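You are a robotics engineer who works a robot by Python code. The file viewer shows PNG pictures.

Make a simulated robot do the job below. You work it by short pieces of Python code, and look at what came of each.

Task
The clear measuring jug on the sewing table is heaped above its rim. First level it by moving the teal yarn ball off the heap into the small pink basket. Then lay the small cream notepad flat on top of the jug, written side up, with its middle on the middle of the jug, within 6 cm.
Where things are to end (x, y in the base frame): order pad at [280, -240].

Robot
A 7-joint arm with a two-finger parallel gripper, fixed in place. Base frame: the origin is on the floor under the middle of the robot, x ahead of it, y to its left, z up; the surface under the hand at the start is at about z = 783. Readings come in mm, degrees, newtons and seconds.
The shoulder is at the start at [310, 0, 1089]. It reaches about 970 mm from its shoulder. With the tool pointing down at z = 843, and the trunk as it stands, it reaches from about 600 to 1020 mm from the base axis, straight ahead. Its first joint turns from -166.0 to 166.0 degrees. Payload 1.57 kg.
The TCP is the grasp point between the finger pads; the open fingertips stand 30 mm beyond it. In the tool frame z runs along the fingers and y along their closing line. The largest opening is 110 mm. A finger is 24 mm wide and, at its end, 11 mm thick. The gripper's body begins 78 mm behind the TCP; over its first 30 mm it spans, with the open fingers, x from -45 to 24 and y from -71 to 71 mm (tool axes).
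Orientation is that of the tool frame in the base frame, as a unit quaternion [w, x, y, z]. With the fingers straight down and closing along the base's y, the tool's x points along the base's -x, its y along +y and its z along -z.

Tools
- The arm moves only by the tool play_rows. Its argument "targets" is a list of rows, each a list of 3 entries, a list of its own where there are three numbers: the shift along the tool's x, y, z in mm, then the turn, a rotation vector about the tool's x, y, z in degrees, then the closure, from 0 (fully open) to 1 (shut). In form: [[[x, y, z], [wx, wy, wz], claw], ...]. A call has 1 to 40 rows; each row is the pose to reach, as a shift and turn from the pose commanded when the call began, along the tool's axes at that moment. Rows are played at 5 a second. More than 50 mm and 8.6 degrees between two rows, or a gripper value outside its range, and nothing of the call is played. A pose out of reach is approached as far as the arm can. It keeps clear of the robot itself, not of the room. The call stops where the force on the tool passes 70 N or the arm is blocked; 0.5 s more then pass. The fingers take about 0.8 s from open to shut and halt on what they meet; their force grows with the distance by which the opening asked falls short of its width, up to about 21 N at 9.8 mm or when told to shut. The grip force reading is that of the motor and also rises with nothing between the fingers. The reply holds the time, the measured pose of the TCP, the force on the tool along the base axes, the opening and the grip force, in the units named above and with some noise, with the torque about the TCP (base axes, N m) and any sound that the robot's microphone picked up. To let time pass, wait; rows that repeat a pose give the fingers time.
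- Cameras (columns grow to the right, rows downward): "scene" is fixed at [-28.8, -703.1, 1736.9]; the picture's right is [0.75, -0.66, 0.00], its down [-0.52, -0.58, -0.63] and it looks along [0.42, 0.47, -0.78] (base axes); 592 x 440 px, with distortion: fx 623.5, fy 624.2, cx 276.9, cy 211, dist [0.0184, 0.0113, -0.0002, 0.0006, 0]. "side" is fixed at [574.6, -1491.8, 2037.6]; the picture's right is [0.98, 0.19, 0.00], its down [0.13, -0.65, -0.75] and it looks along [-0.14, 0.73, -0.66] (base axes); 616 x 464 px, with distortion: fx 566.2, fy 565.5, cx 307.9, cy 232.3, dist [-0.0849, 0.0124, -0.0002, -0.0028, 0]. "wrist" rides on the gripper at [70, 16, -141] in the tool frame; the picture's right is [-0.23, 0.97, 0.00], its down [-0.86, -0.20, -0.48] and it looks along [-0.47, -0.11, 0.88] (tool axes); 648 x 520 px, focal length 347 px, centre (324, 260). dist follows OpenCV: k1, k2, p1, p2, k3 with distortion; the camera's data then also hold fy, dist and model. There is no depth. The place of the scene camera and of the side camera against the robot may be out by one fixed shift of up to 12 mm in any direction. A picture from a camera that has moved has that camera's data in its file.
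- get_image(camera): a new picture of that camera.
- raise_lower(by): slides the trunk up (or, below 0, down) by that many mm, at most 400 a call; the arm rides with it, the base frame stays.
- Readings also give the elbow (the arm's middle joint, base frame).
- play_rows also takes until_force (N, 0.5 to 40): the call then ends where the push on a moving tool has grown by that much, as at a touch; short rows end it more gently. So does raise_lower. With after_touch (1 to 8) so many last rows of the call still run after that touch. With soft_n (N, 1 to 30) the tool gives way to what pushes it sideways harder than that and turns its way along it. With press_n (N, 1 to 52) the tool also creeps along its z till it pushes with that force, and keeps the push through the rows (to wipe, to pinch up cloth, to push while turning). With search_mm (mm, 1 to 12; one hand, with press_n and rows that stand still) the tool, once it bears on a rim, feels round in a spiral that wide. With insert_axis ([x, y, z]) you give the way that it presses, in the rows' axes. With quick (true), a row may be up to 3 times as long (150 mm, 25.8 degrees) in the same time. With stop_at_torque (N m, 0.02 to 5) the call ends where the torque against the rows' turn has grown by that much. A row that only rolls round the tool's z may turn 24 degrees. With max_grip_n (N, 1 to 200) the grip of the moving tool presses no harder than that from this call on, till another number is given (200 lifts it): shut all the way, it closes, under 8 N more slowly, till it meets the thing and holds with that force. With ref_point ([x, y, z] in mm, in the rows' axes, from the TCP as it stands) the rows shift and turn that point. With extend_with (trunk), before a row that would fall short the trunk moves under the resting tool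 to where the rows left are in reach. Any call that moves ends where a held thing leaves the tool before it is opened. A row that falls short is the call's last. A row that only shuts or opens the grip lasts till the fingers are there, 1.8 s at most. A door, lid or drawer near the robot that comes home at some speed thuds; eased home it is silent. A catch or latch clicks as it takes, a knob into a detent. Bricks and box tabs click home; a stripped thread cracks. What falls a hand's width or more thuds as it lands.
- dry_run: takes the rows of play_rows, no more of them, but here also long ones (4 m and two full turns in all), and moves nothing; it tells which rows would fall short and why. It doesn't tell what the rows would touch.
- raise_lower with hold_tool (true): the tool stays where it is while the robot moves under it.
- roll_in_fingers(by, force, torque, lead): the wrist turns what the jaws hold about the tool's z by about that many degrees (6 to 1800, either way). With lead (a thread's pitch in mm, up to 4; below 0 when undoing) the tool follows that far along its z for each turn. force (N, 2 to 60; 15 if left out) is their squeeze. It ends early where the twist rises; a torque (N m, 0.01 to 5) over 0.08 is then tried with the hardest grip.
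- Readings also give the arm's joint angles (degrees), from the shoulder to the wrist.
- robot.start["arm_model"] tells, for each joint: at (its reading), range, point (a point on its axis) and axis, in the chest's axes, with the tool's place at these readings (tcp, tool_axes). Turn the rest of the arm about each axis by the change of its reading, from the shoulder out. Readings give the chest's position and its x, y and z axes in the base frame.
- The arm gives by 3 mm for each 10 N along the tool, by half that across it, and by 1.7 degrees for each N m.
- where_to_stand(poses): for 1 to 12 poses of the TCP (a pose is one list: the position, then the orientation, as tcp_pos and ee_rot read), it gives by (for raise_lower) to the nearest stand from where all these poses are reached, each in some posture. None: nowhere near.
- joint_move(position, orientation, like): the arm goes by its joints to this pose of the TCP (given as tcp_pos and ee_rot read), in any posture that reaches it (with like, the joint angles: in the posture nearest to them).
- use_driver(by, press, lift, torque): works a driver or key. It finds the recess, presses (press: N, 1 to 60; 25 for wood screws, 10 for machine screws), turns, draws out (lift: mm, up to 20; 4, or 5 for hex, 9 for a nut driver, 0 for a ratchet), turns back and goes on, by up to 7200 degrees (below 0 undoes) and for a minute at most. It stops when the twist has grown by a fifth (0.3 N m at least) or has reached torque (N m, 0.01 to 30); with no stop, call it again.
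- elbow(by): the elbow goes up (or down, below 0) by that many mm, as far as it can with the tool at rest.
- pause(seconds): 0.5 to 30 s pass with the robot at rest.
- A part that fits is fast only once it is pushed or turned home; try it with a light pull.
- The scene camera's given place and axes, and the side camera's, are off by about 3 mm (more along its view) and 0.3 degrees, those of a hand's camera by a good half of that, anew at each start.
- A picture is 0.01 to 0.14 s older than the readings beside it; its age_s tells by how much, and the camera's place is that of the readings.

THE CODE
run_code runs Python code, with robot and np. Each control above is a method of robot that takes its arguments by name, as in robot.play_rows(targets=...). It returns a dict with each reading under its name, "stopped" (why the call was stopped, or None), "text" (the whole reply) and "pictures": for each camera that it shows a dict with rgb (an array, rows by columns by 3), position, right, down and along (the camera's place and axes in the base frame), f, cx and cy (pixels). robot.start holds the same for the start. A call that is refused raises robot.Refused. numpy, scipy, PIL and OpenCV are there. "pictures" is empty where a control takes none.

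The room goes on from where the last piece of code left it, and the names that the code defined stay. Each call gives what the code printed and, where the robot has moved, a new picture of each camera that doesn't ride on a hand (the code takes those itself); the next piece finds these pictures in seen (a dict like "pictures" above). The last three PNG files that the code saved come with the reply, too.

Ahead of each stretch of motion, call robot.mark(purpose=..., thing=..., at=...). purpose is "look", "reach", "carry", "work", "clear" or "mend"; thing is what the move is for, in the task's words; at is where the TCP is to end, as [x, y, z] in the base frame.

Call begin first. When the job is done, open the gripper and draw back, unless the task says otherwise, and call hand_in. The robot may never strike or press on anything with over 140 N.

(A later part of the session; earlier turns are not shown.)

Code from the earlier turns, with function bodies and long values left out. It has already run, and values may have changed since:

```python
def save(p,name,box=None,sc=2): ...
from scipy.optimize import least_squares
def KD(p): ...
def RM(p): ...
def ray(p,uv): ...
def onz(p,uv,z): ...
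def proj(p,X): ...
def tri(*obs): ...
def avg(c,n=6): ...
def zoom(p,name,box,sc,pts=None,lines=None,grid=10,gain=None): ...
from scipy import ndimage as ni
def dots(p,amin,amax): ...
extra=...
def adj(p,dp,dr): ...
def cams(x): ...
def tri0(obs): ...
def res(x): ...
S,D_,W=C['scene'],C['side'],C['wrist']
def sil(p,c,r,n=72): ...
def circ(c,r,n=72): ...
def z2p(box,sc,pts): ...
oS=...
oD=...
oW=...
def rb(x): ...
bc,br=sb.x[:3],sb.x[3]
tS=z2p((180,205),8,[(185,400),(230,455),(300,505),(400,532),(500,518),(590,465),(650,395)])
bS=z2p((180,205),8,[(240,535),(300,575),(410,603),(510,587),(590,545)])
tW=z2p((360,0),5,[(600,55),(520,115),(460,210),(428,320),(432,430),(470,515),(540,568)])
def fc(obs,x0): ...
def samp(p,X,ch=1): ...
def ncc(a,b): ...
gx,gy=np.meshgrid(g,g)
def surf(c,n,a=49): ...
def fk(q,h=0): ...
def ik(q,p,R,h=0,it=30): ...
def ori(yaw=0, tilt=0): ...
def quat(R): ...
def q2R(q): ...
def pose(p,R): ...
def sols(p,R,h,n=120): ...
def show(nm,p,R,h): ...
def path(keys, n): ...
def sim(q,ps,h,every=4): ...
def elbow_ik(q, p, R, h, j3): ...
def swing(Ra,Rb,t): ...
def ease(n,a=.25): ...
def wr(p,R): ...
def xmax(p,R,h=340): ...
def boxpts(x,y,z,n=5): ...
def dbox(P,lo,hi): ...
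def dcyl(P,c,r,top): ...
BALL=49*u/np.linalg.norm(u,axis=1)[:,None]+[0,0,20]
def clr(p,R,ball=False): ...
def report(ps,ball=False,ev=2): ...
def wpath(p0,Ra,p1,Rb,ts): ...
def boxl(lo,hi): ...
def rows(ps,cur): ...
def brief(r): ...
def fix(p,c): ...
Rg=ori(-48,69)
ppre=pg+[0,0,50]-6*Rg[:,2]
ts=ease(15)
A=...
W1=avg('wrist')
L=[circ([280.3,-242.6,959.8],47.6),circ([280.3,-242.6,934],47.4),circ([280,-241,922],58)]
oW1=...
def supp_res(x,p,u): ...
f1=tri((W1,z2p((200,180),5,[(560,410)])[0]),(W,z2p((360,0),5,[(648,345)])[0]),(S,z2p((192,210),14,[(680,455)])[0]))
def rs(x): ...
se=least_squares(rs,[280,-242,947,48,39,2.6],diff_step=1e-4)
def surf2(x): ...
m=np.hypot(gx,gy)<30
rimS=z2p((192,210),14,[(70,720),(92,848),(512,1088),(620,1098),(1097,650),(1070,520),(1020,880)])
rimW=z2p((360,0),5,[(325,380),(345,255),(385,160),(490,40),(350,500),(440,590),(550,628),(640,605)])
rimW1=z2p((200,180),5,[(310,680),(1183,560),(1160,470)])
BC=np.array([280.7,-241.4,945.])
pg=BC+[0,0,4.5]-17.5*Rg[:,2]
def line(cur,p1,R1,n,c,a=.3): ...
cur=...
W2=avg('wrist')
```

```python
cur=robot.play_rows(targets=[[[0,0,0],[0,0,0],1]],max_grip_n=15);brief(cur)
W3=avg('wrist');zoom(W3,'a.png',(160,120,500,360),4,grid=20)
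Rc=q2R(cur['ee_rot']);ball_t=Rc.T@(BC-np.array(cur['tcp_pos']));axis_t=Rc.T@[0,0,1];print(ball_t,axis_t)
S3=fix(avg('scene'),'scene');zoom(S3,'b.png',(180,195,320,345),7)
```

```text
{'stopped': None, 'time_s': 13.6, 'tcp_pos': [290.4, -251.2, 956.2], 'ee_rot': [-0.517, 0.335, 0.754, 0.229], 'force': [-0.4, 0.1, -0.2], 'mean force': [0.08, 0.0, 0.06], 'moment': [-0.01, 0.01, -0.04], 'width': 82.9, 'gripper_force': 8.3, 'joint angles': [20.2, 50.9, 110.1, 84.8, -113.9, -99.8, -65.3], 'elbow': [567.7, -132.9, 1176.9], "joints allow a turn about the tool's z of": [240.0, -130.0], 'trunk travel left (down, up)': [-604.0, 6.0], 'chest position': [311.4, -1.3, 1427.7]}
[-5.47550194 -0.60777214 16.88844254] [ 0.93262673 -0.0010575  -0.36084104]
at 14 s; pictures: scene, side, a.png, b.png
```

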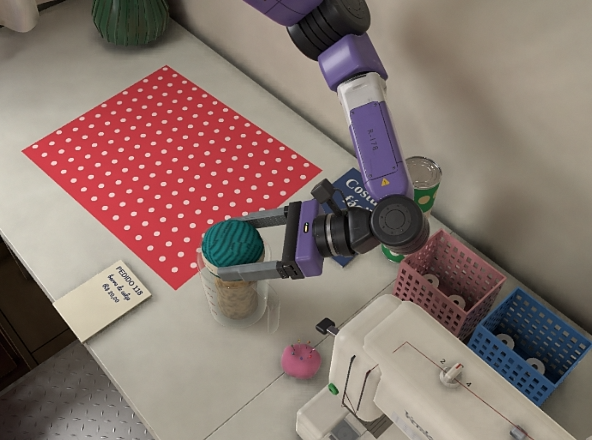

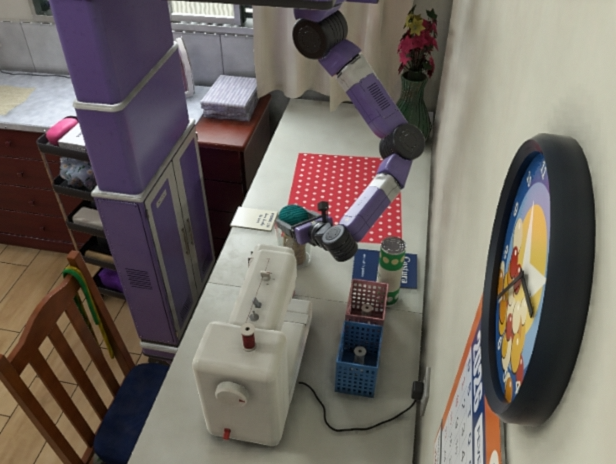

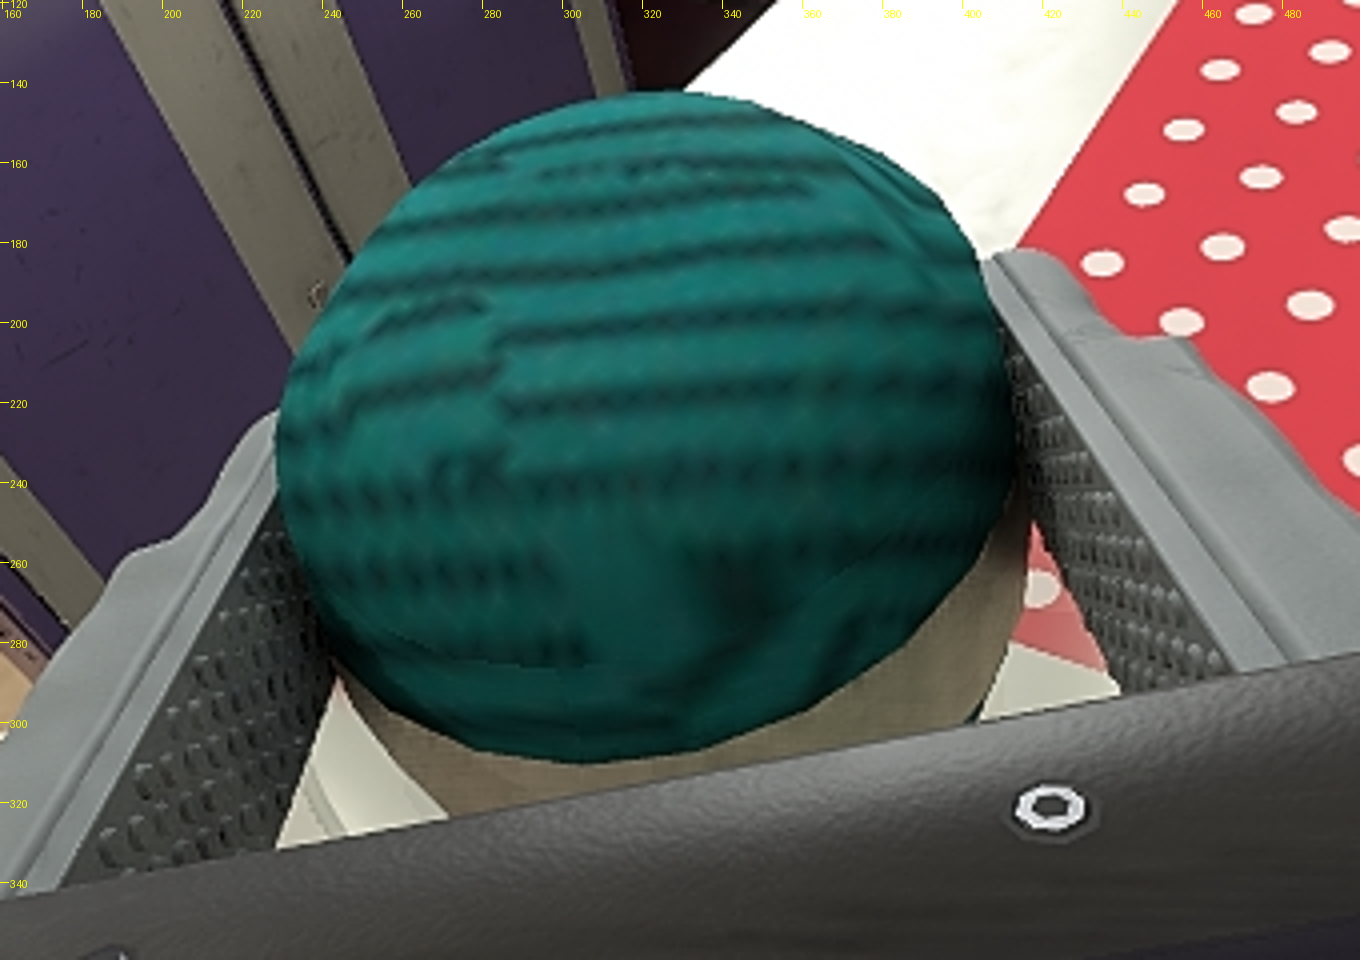

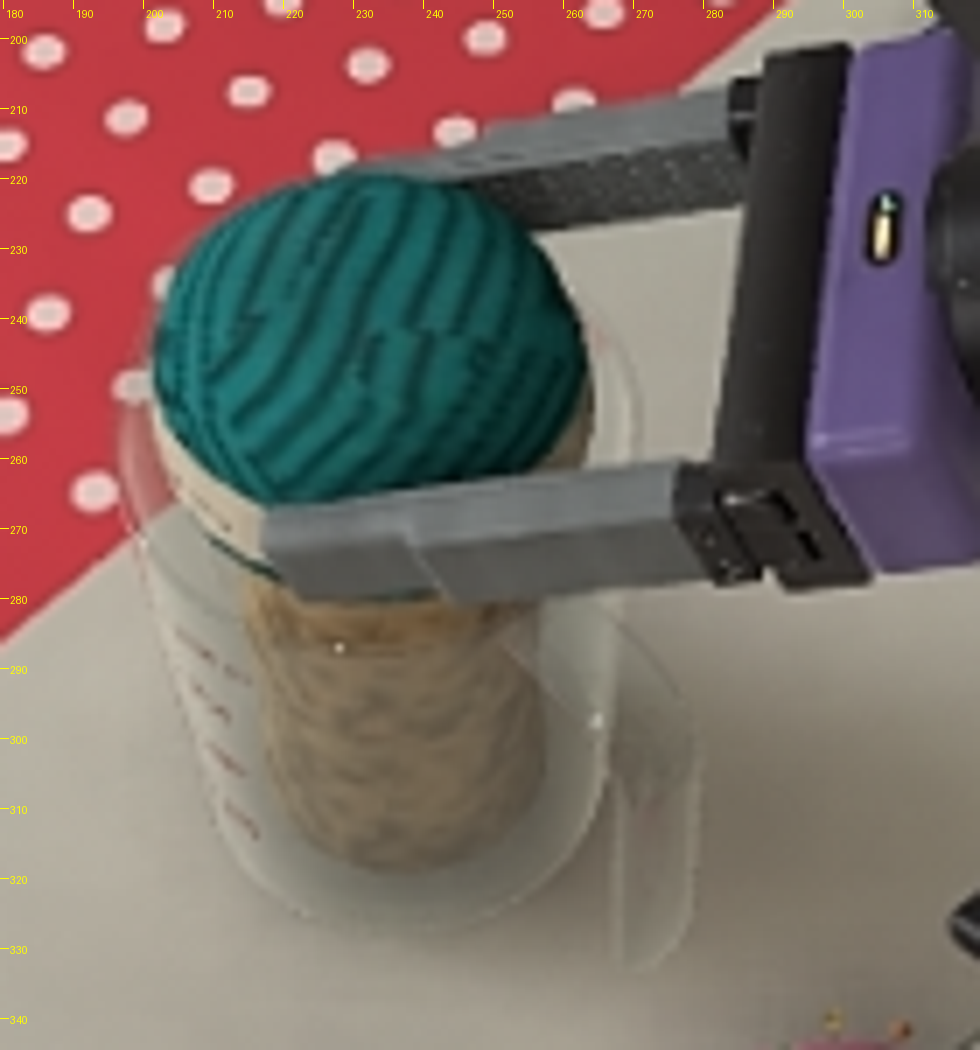

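```python
Rr=ori(-0.4,-21);KC=np.array([529.4,-481.5,0])
Ra=q2R(cur['ee_rot']);b0=BC.copy();b1=KC+[0,0,984]
B=[]
lift=[3,12,26,40,50,55,57];sw=np.r_[0,0,0,0,ease(16,.3)]
for i,t in enumerate(sw):
    zl=lift[min(i,len(lift)-1)];R=swing(Ra,Rr,t)
    b=(b0+[0,0,zl])*(1-t)+b1*t+np.array([0,10,0])*4*t*(1-t)
    B.append((b-R@ball_t,R))
BALL=49*u_ if False else BALL-BALL.mean(0)*0
report(B,True,1);q=sim(np.array(cur['joint angles']),B,340,2)
print(robot.dry_run(targets=rows([(p,R,1) for p,R in B],cur))['text'])
```

```text
0 [ 290 -251  959] {'mach': 62, 'lever': 30, 'can': 68, 'jug': 0, 'bask': 90, 'wall': 177, 'elbow': 592}
1 [ 290 -251  968] {'mach': 62, 'lever': 30, 'can': 70, 'jug': 0, 'bask': 98, 'wall': 177, 'elbow': 595}
2 [ 290 -251  982] {'mach': 62, 'lever': 35, 'can': 75, 'jug': 0, 'bask': 111, 'wall': 177, 'elbow': 601}
3 [ 290 -251  996] {'mach': 62, 'lever': 44, 'can': 82, 'jug': 14, 'bask': 125, 'wall': 177, 'elbow': 606}
4 [ 293 -253 1006] {'mach': 61, 'lever': 51, 'can': 90, 'jug': 23, 'bask': 136, 'wall': 176, 'elbow': 610}
5 [ 299 -259 1011] {'mach': 55, 'lever': 55, 'can': 97, 'jug': 28, 'bask': 145, 'wall': 173, 'elbow': 613}
6 [ 309 -268 1013] {'mach': 46, 'lever': 55, 'can': 96, 'jug': 29, 'bask': 151, 'wall': 169, 'elbow': 616}
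7 [ 324 -281 1013] {'mach': 37, 'lever': 56, 'can': 95, 'jug': 27, 'bask': 152, 'wall': 166, 'elbow': 619}
8 [ 343 -298 1013] {'mach': 32, 'lever': 67, 'can': 99, 'jug': 25, 'bask': 147, 'wall': 164, 'elbow': 621}
9 [ 363 -317 1012] {'mach': 25, 'lever': 57, 'can': 97, 'jug': 33, 'bask': 136, 'wall': 165, 'elbow': 622}
10 [ 383 -337 1011] {'mach': 21, 'lever': 54, 'can': 97, 'jug': 49, 'bask': 109, 'wall': 170, 'elbow': 623}
11 [ 404 -357 1010] {'mach': 21, 'lever': 57, 'can': 92, 'jug': 72, 'bask': 82, 'wall': 177, 'elbow': 623}
12 [ 424 -378 1008] {'mach': 31, 'lever': 80, 'can': 71, 'jug': 97, 'bask': 57, 'wall': 184, 'elbow': 623}
13 [ 444 -399 1006] {'mach': 48, 'lever': 97, 'can': 52, 'jug': 126, 'bask': 37, 'wall': 181, 'elbow': 622}
14 [ 464 -421 1004] {'mach': 46, 'lever': 115, 'can': 41, 'jug': 156, 'bask': 24, 'wall': 172, 'elbow': 620}
15 [ 484 -442 1002] {'mach': 28, 'lever': 135, 'can': 32, 'jug': 185, 'bask': 19, 'wall': 151, 'elbow': 618}
16 [ 499 -459 1000] {'mach': 22, 'lever': 148, 'can': 27, 'jug': 208, 'bask': 18, 'wall': 135, 'elbow': 617}
17 [ 510 -471  999] {'mach': 24, 'lever': 143, 'can': 27, 'jug': 223, 'bask': 17, 'wall': 123, 'elbow': 615}
18 [ 516 -478  998] {'mach': 27, 'lever': 141, 'can': 29, 'jug': 227, 'bask': 17, 'wall': 116, 'elbow': 614}
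19 [ 518 -481  998] {'mach': 27, 'lever': 141, 'can': 30, 'jug': 228, 'bask': 16, 'wall': 113, 'elbow': 614}
1 [ 290 -251  968] [  19   52  110   87 -114 -100  -67] el [ 572 -130 1181] wr [ 443 -419 1056] 0.0
3 [ 290 -251  996] [  18   53  109   91 -116 -100  -70] el [ 582 -127 1190] wr [ 443 -419 1084] 0.0
5 [ 299 -259 1011] [  18   56  108   94 -116 -100  -74] el [ 592 -133 1205] wr [ 445 -425 1111] 0.0
7 [ 324 -281 1013] [  21   61  107   95 -112  -98  -81] el [ 604 -150 1234] wr [ 450 -441 1146] 0.0
9 [ 363 -317 1012] [  23   68  106   97 -105  -96  -90] el [ 616 -173 1276] wr [ 452 -458 1189] 0.0
11 [ 404 -357 1010] [  26   74  107   98  -97  -92 -101] el [ 621 -191 1312] wr [ 447 -469 1221] 0.0
13 [ 444 -399 1006] [  28   78  108   99  -86  -89 -113] el [ 621 -205 1338] wr [ 440 -475 1237] 0.0
15 [ 484 -442 1002] [  29   81  111   98  -74  -86 -125] el [ 618 -215 1353] wr [ 434 -478 1237] 0.0
17 [ 510 -471  999] [  30   81  112   98  -65  -84 -133] el [ 614 -221 1355] wr [ 431 -479 1229] 0.0
19 [ 518 -481  998] [  31   81  113   97  -62  -83 -135] el [ 613 -223 1354] wr [ 431 -480 1225] 0.0
every row is in reach
at 14 s; pictures: scene, side
```

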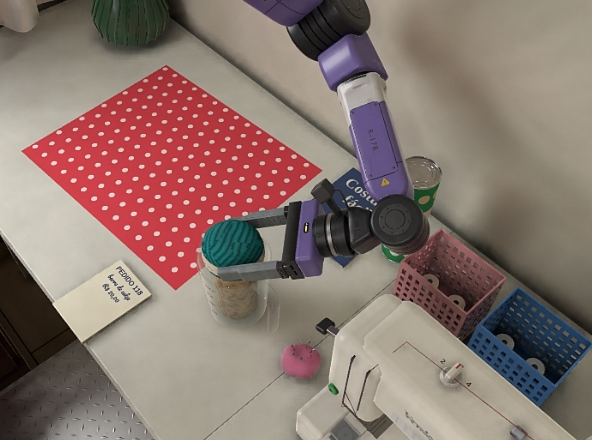

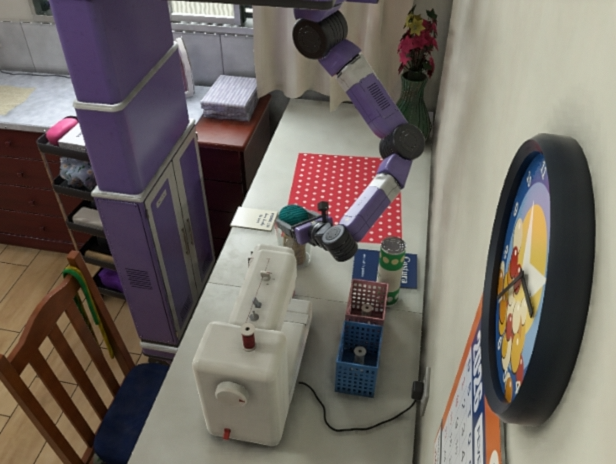

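```python
B=[]
for i,t in enumerate(sw):
    zl=lift[min(i,len(lift)-1)];R=swing(Ra,Rr,t)
    b=(b0+[0,0,zl])*(1-t)+b1*t+np.array([0,4,0])*4*t*(1-t)
    B.append((b-R@ball_t,R))
robot.mark(purpose='carry',thing='teal yarn ball',at=(KC+[0,0,893]-Rr@ball_t).round().tolist())
cur=robot.play_rows(targets=rows([(p,R,1) for p,R in B],cur),max_grip_n=12);brief(cur);print(B[-1][0],quat(Rr))
W4=avg('wrist');S4=fix(avg('scene'),'scene');D4=fix(avg('side'),'side')
Rc=q2R(cur['ee_rot']);bc=np.array(cur['tcp_pos'])+Rc@ball_t
t_=np.linspace(0,2*np.pi,60);ax=Rc@axis_t;e1=Rc[:,1];e2=np.cross(ax,e1)
bands=[bc+ax*h+np.outer(np.cos(t_),e1)*42+np.outer(np.sin(t_),e2)*47.5 for h in(-12,14)]
KL=[[[479.5,-417.5,913],[579.5,-418.3,913],[579,-547.5,913],[479.4,-546.6,913],[479.5,-417.5,913]]]
zoom(W4,'a.png',(140,110,520,380),4,lines=KL,grid=20);zoom(S4,'b.png',(380,160,560,350),6,lines=bands+KL);zoom(D4,'c.png',(310,235,410,345),10,lines=bands+KL)
```

```text
Traceback (most recent call last):
  File "code21", line 8, in <module>
    cur=robot.play_rows(targets=rows([(p,R,1) for p,R in B],cur),max_grip_n=12);brief(cur);print(B[-1][0],quat(Rr))
Refused: row 10 steps farther than a row can; nothing moved
at 14 s; pictures: scene, side
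```

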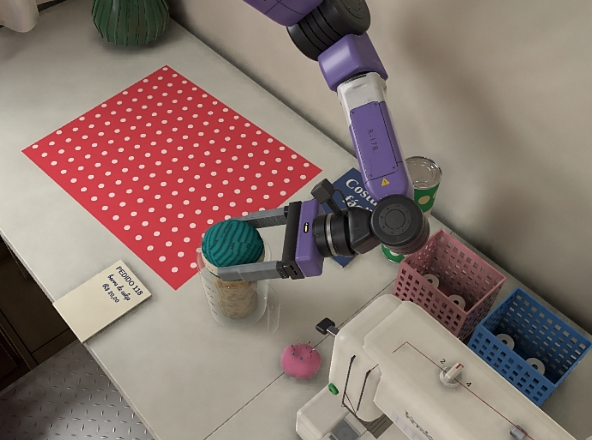

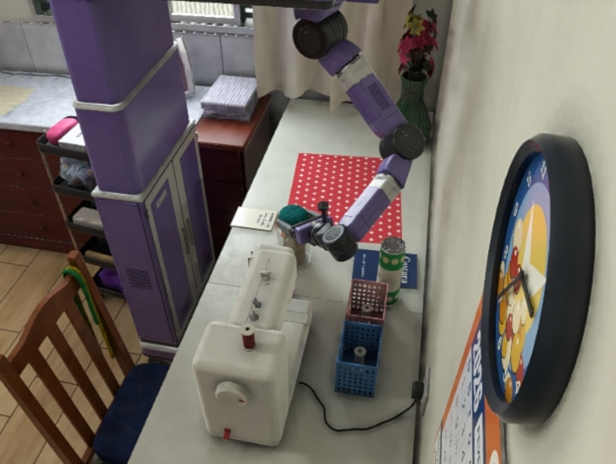

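```python
B=[];sw=np.r_[0,0,0,0,ease(18,.25)]
for i,t in enumerate(sw):
    zl=lift[min(i,len(lift)-1)];R=swing(Ra,Rr,t)
    b=(b0+[0,0,zl])*(1-t)+b1*t+np.array([0,4,0])*4*t*(1-t)
    B.append((b-R@ball_t,R))
robot.mark(purpose='carry',thing='teal yarn ball',at=(KC+[0,0,893]-Rr@ball_t).round().tolist())
cur=robot.play_rows(targets=rows([(p,R,1) for p,R in B],cur),max_grip_n=12);brief(cur);print(B[-1][0],quat(Rr))
W4=avg('wrist');S4=fix(avg('scene'),'scene');D4=fix(avg('side'),'side')
Rc=q2R(cur['ee_rot']);bc=np.array(cur['tcp_pos'])+Rc@ball_t
t_=np.linspace(0,2*np.pi,60);ax=Rc@axis_t;e1=Rc[:,1];e2=np.cross(ax,e1)
bands=[bc+ax*h+np.outer(np.cos(t_),e1)*42+np.outer(np.sin(t_),e2)*47.5 for h in(-12,14)]
KL=[[[479.5,-417.5,913],[579.5,-418.3,913],[579,-547.5,913],[479.4,-546.6,913],[479.5,-417.5,913]]]
zoom(W4,'a.png',(140,110,520,380),4,lines=KL,grid=20);zoom(S4,'b.png',(380,160,560,350),6,lines=bands+KL);zoom(D4,'c.png',(310,235,410,345),10,lines=bands+KL)
```

```text
{'stopped': None, 'time_s': 18.4, 'tcp_pos': [517.5, -484.3, 996.5], 'ee_rot': [0.184, 0.007, 0.983, 0.001], 'force': [0.6, 0.3, -1.7], 'moment': [0.0, 0.0, -0.05], 'width': 64.7, 'gripper_force': 10.9, 'joint angles': [31.6, 81.4, 113.0, 96.6, -62.5, -83.2, -135.2], 'elbow': [608.3, -226.4, 1355.0], "joints allow a turn about the tool's z of": [310.0, -80.0], 'trunk travel left (down, up)': [-604.0, 6.0], 'chest position': [311.7, -2.0, 1427.6]}
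[ 518.24041712 -480.8143032   997.80447499] [0.18223441525096343, 0.003432200134613798, 0.9832489172385783, -0.000636120694963205]
at 18 s; pictures: scene, side, a.png, b.png, c.png
```

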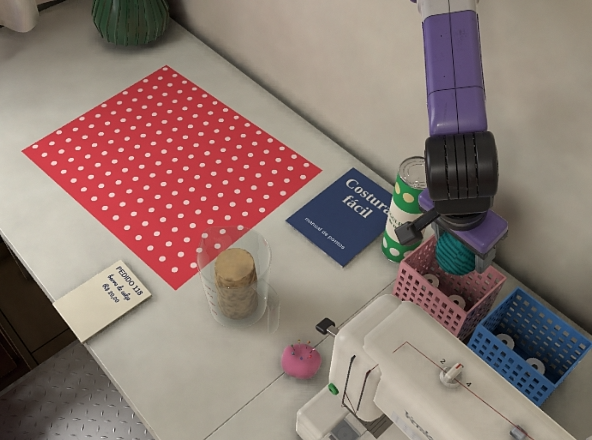

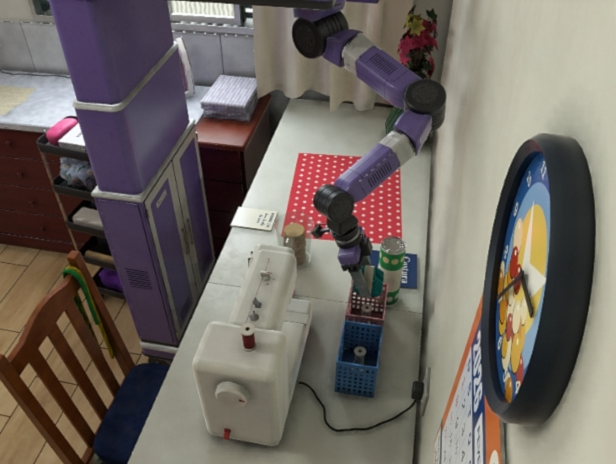

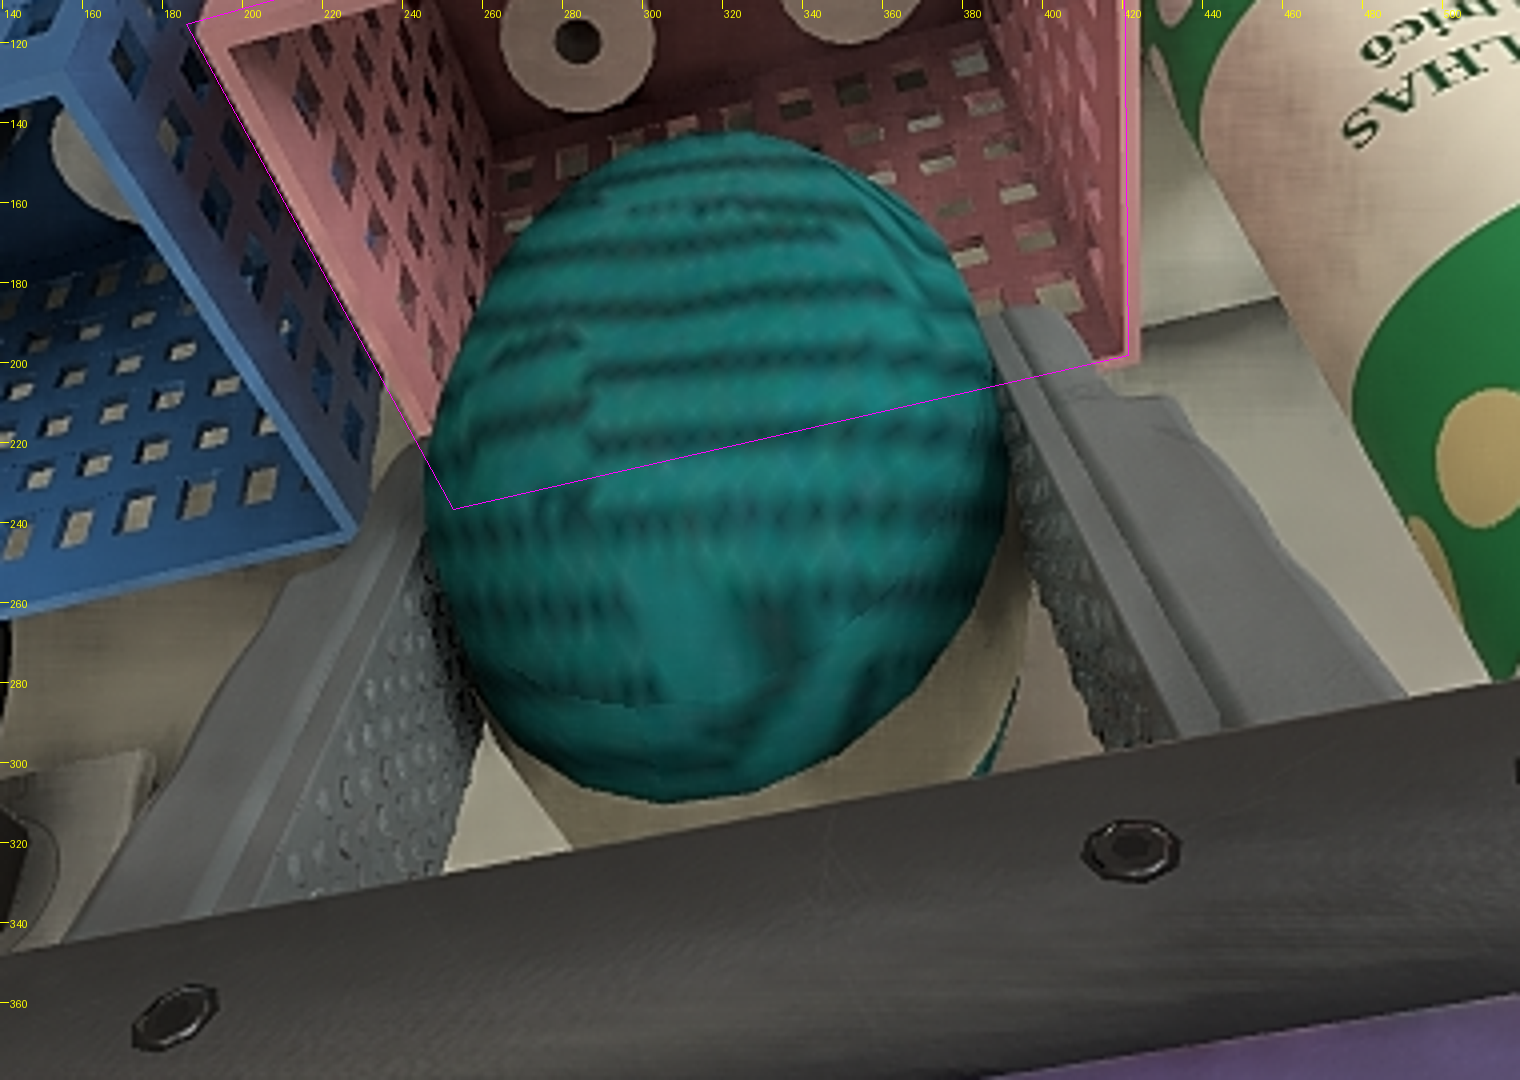

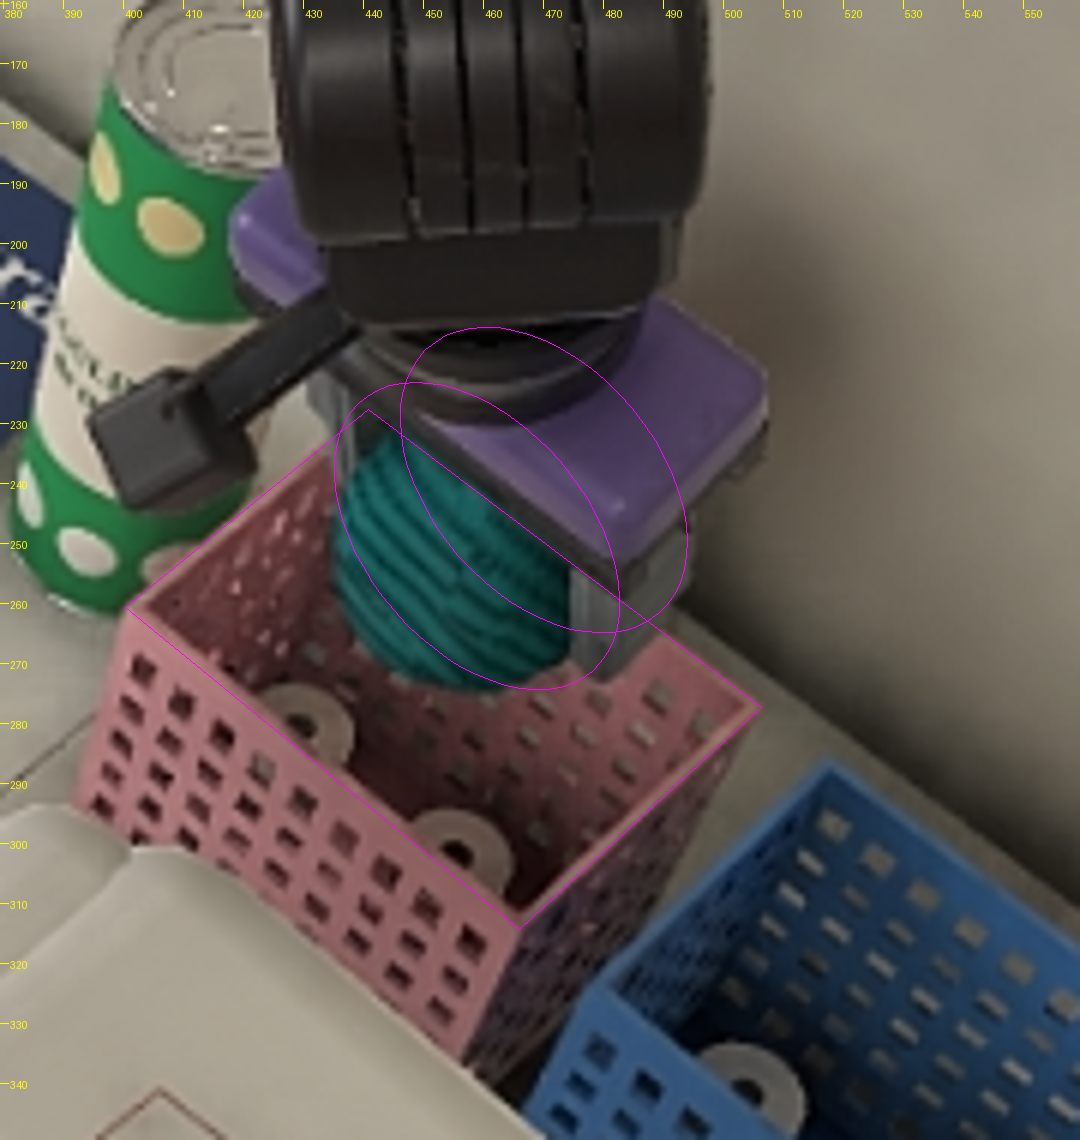

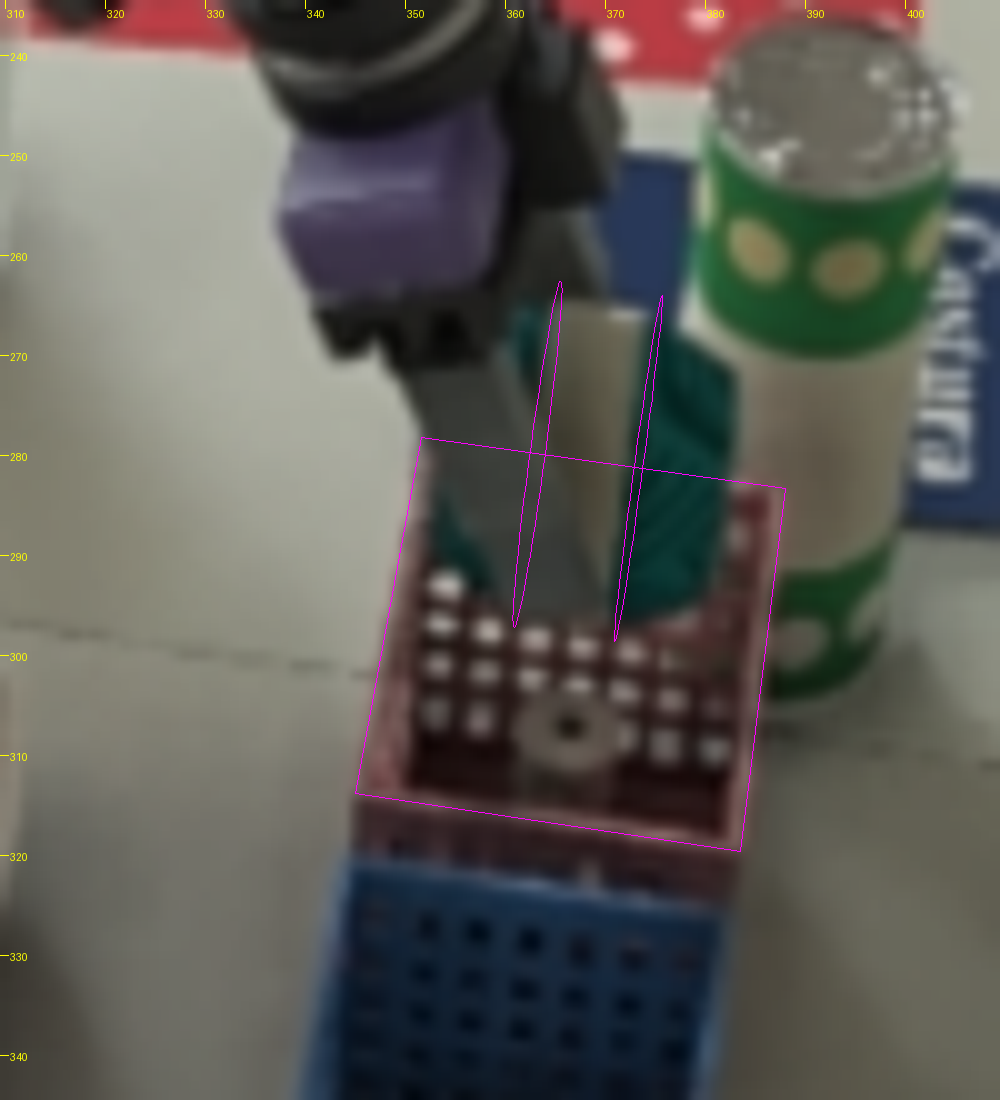

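```python
def ony(p,u,y):
    o,d=ray(p,u);return o+d*(y-o[1])/d[1]
print(bc,[ony(D4,u,-484).round(1) for u in[(382.3,281),(352.3,286),(372.8,280)]])
for u in z2p((140,110),4,[(195,33),(228,48),(1140,362),(1122,352)]):print(onz(W4,u,913).round(1))
print('sp2',tri((W4,z2p((140,110),4,[(578,42)])[0]),(S,extra['sp2']['scene']),(W,extra['sp2']['wrist'])),onz(W4,z2p((140,110),4,[(578,42)])[0],843))
zoom(W4,'a.png',(140,40,520,260),4,lines=KL,grid=20)
zoom(S4,'b.png',(180,205,300,345),8,lines=[circ([280.2,-242,928],58.7)[::6]])
```

```text
[ 528.7044797  -484.99536507  982.7324257 ] [array([ 563.2, -484. ,  987.3]), array([ 487.9, -484. ,  953.7]), array([ 539. , -484. ,  986.3])]
[ 480.8 -546.1  913. ]
[ 484.  -542.9  913. ]
[ 581.7 -416.2  913. ]
[ 578.3 -419.4  913. ]
sp2 (array([ 530.7, -506.9,  841.4]), [1.0, 0.1, 1.0]) [ 530.57046651 -505.87928781  843.        ]
at 18 s; pictures: a.png, b.png
```

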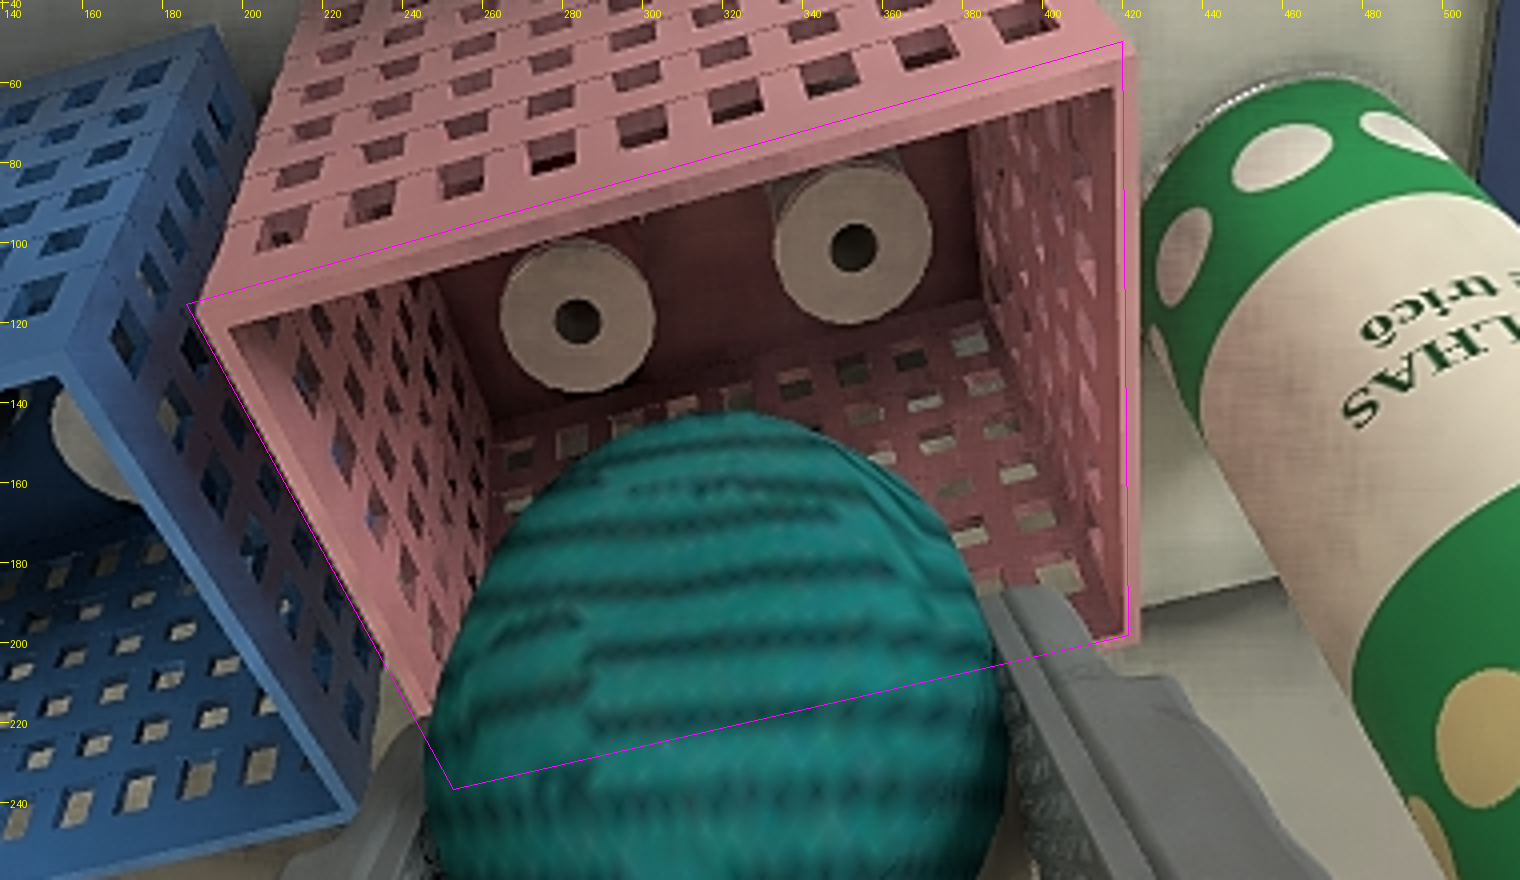

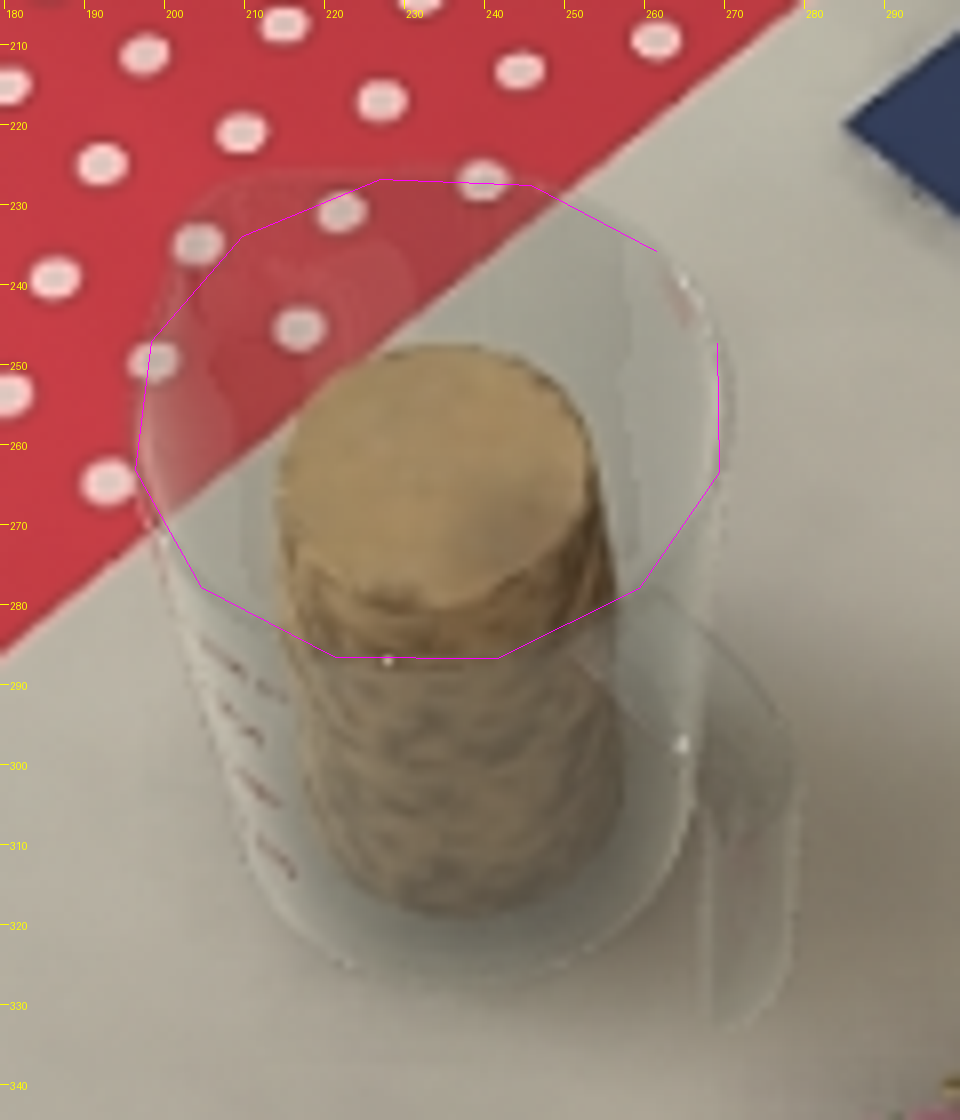

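```python
p0=np.array(cur['tcp_pos']);Ra=q2R(cur['ee_rot']);dz=902-bc[2]
Dn_=[]
for t in ease(8,.3):
    s=min(1,t/.22);Dn_.append((p0+np.array([3.3,3.0,0])*s+[0,0,dz*t],swing(Ra,Rr,s),1))
report(Dn_,False,4)
robot.mark(purpose='carry',thing='teal yarn ball',at=Dn_[-1][0].round().tolist())
cur=robot.play_rows(targets=rows(Dn_,cur),until_force=3);brief(cur);print(Dn_[-1][0])
W5=avg('wrist');S5=fix(avg('scene'),'scene');D5=fix(avg('side'),'side')
zoom(W5,'a.png',(120,80,520,380),4,grid=20);zoom(S5,'b.png',(380,190,560,370),6);zoom(D5,'c.png',(310,245,410,355),10)
```

```text
0 [ 518 -484  994] {'mach': 24, 'lever': 137, 'can': 33, 'jug': 226, 'bask': 46, 'wall': 147, 'elbow': 611}
4 [ 521 -481  942] {'mach': 18, 'lever': 100, 'can': 30, 'jug': 195, 'bask': 0, 'wall': 144, 'elbow': 601}
7 [ 521 -481  916] {'mach': 18, 'lever': 87, 'can': 30, 'jug': 182, 'bask': 0, 'wall': 144, 'elbow': 594}
{'stopped': None, 'time_s': 22.3, 'tcp_pos': [519.6, -479.7, 916.5], 'ee_rot': [0.18, 0.003, 0.984, -0.001], 'force': [0.7, 0.7, -0.1], 'moment': [0.01, 0.0, -0.02], 'width': 64.7, 'gripper_force': 10.5, 'joint angles': [33.4, 74.3, 117.6, 88.3, -56.9, -77.0, -134.9], 'elbow': [592.9, -228.8, 1308.7], "joints allow a turn about the tool's z of": [320.0, -90.0], 'trunk travel left (down, up)': [-604.0, 6.0], 'chest position': [311.6, -0.9, 1429.3]}
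[ 520.8       -481.3        915.7675743]
at 22 s; pictures: scene, side, a.png, b.png, c.png
```

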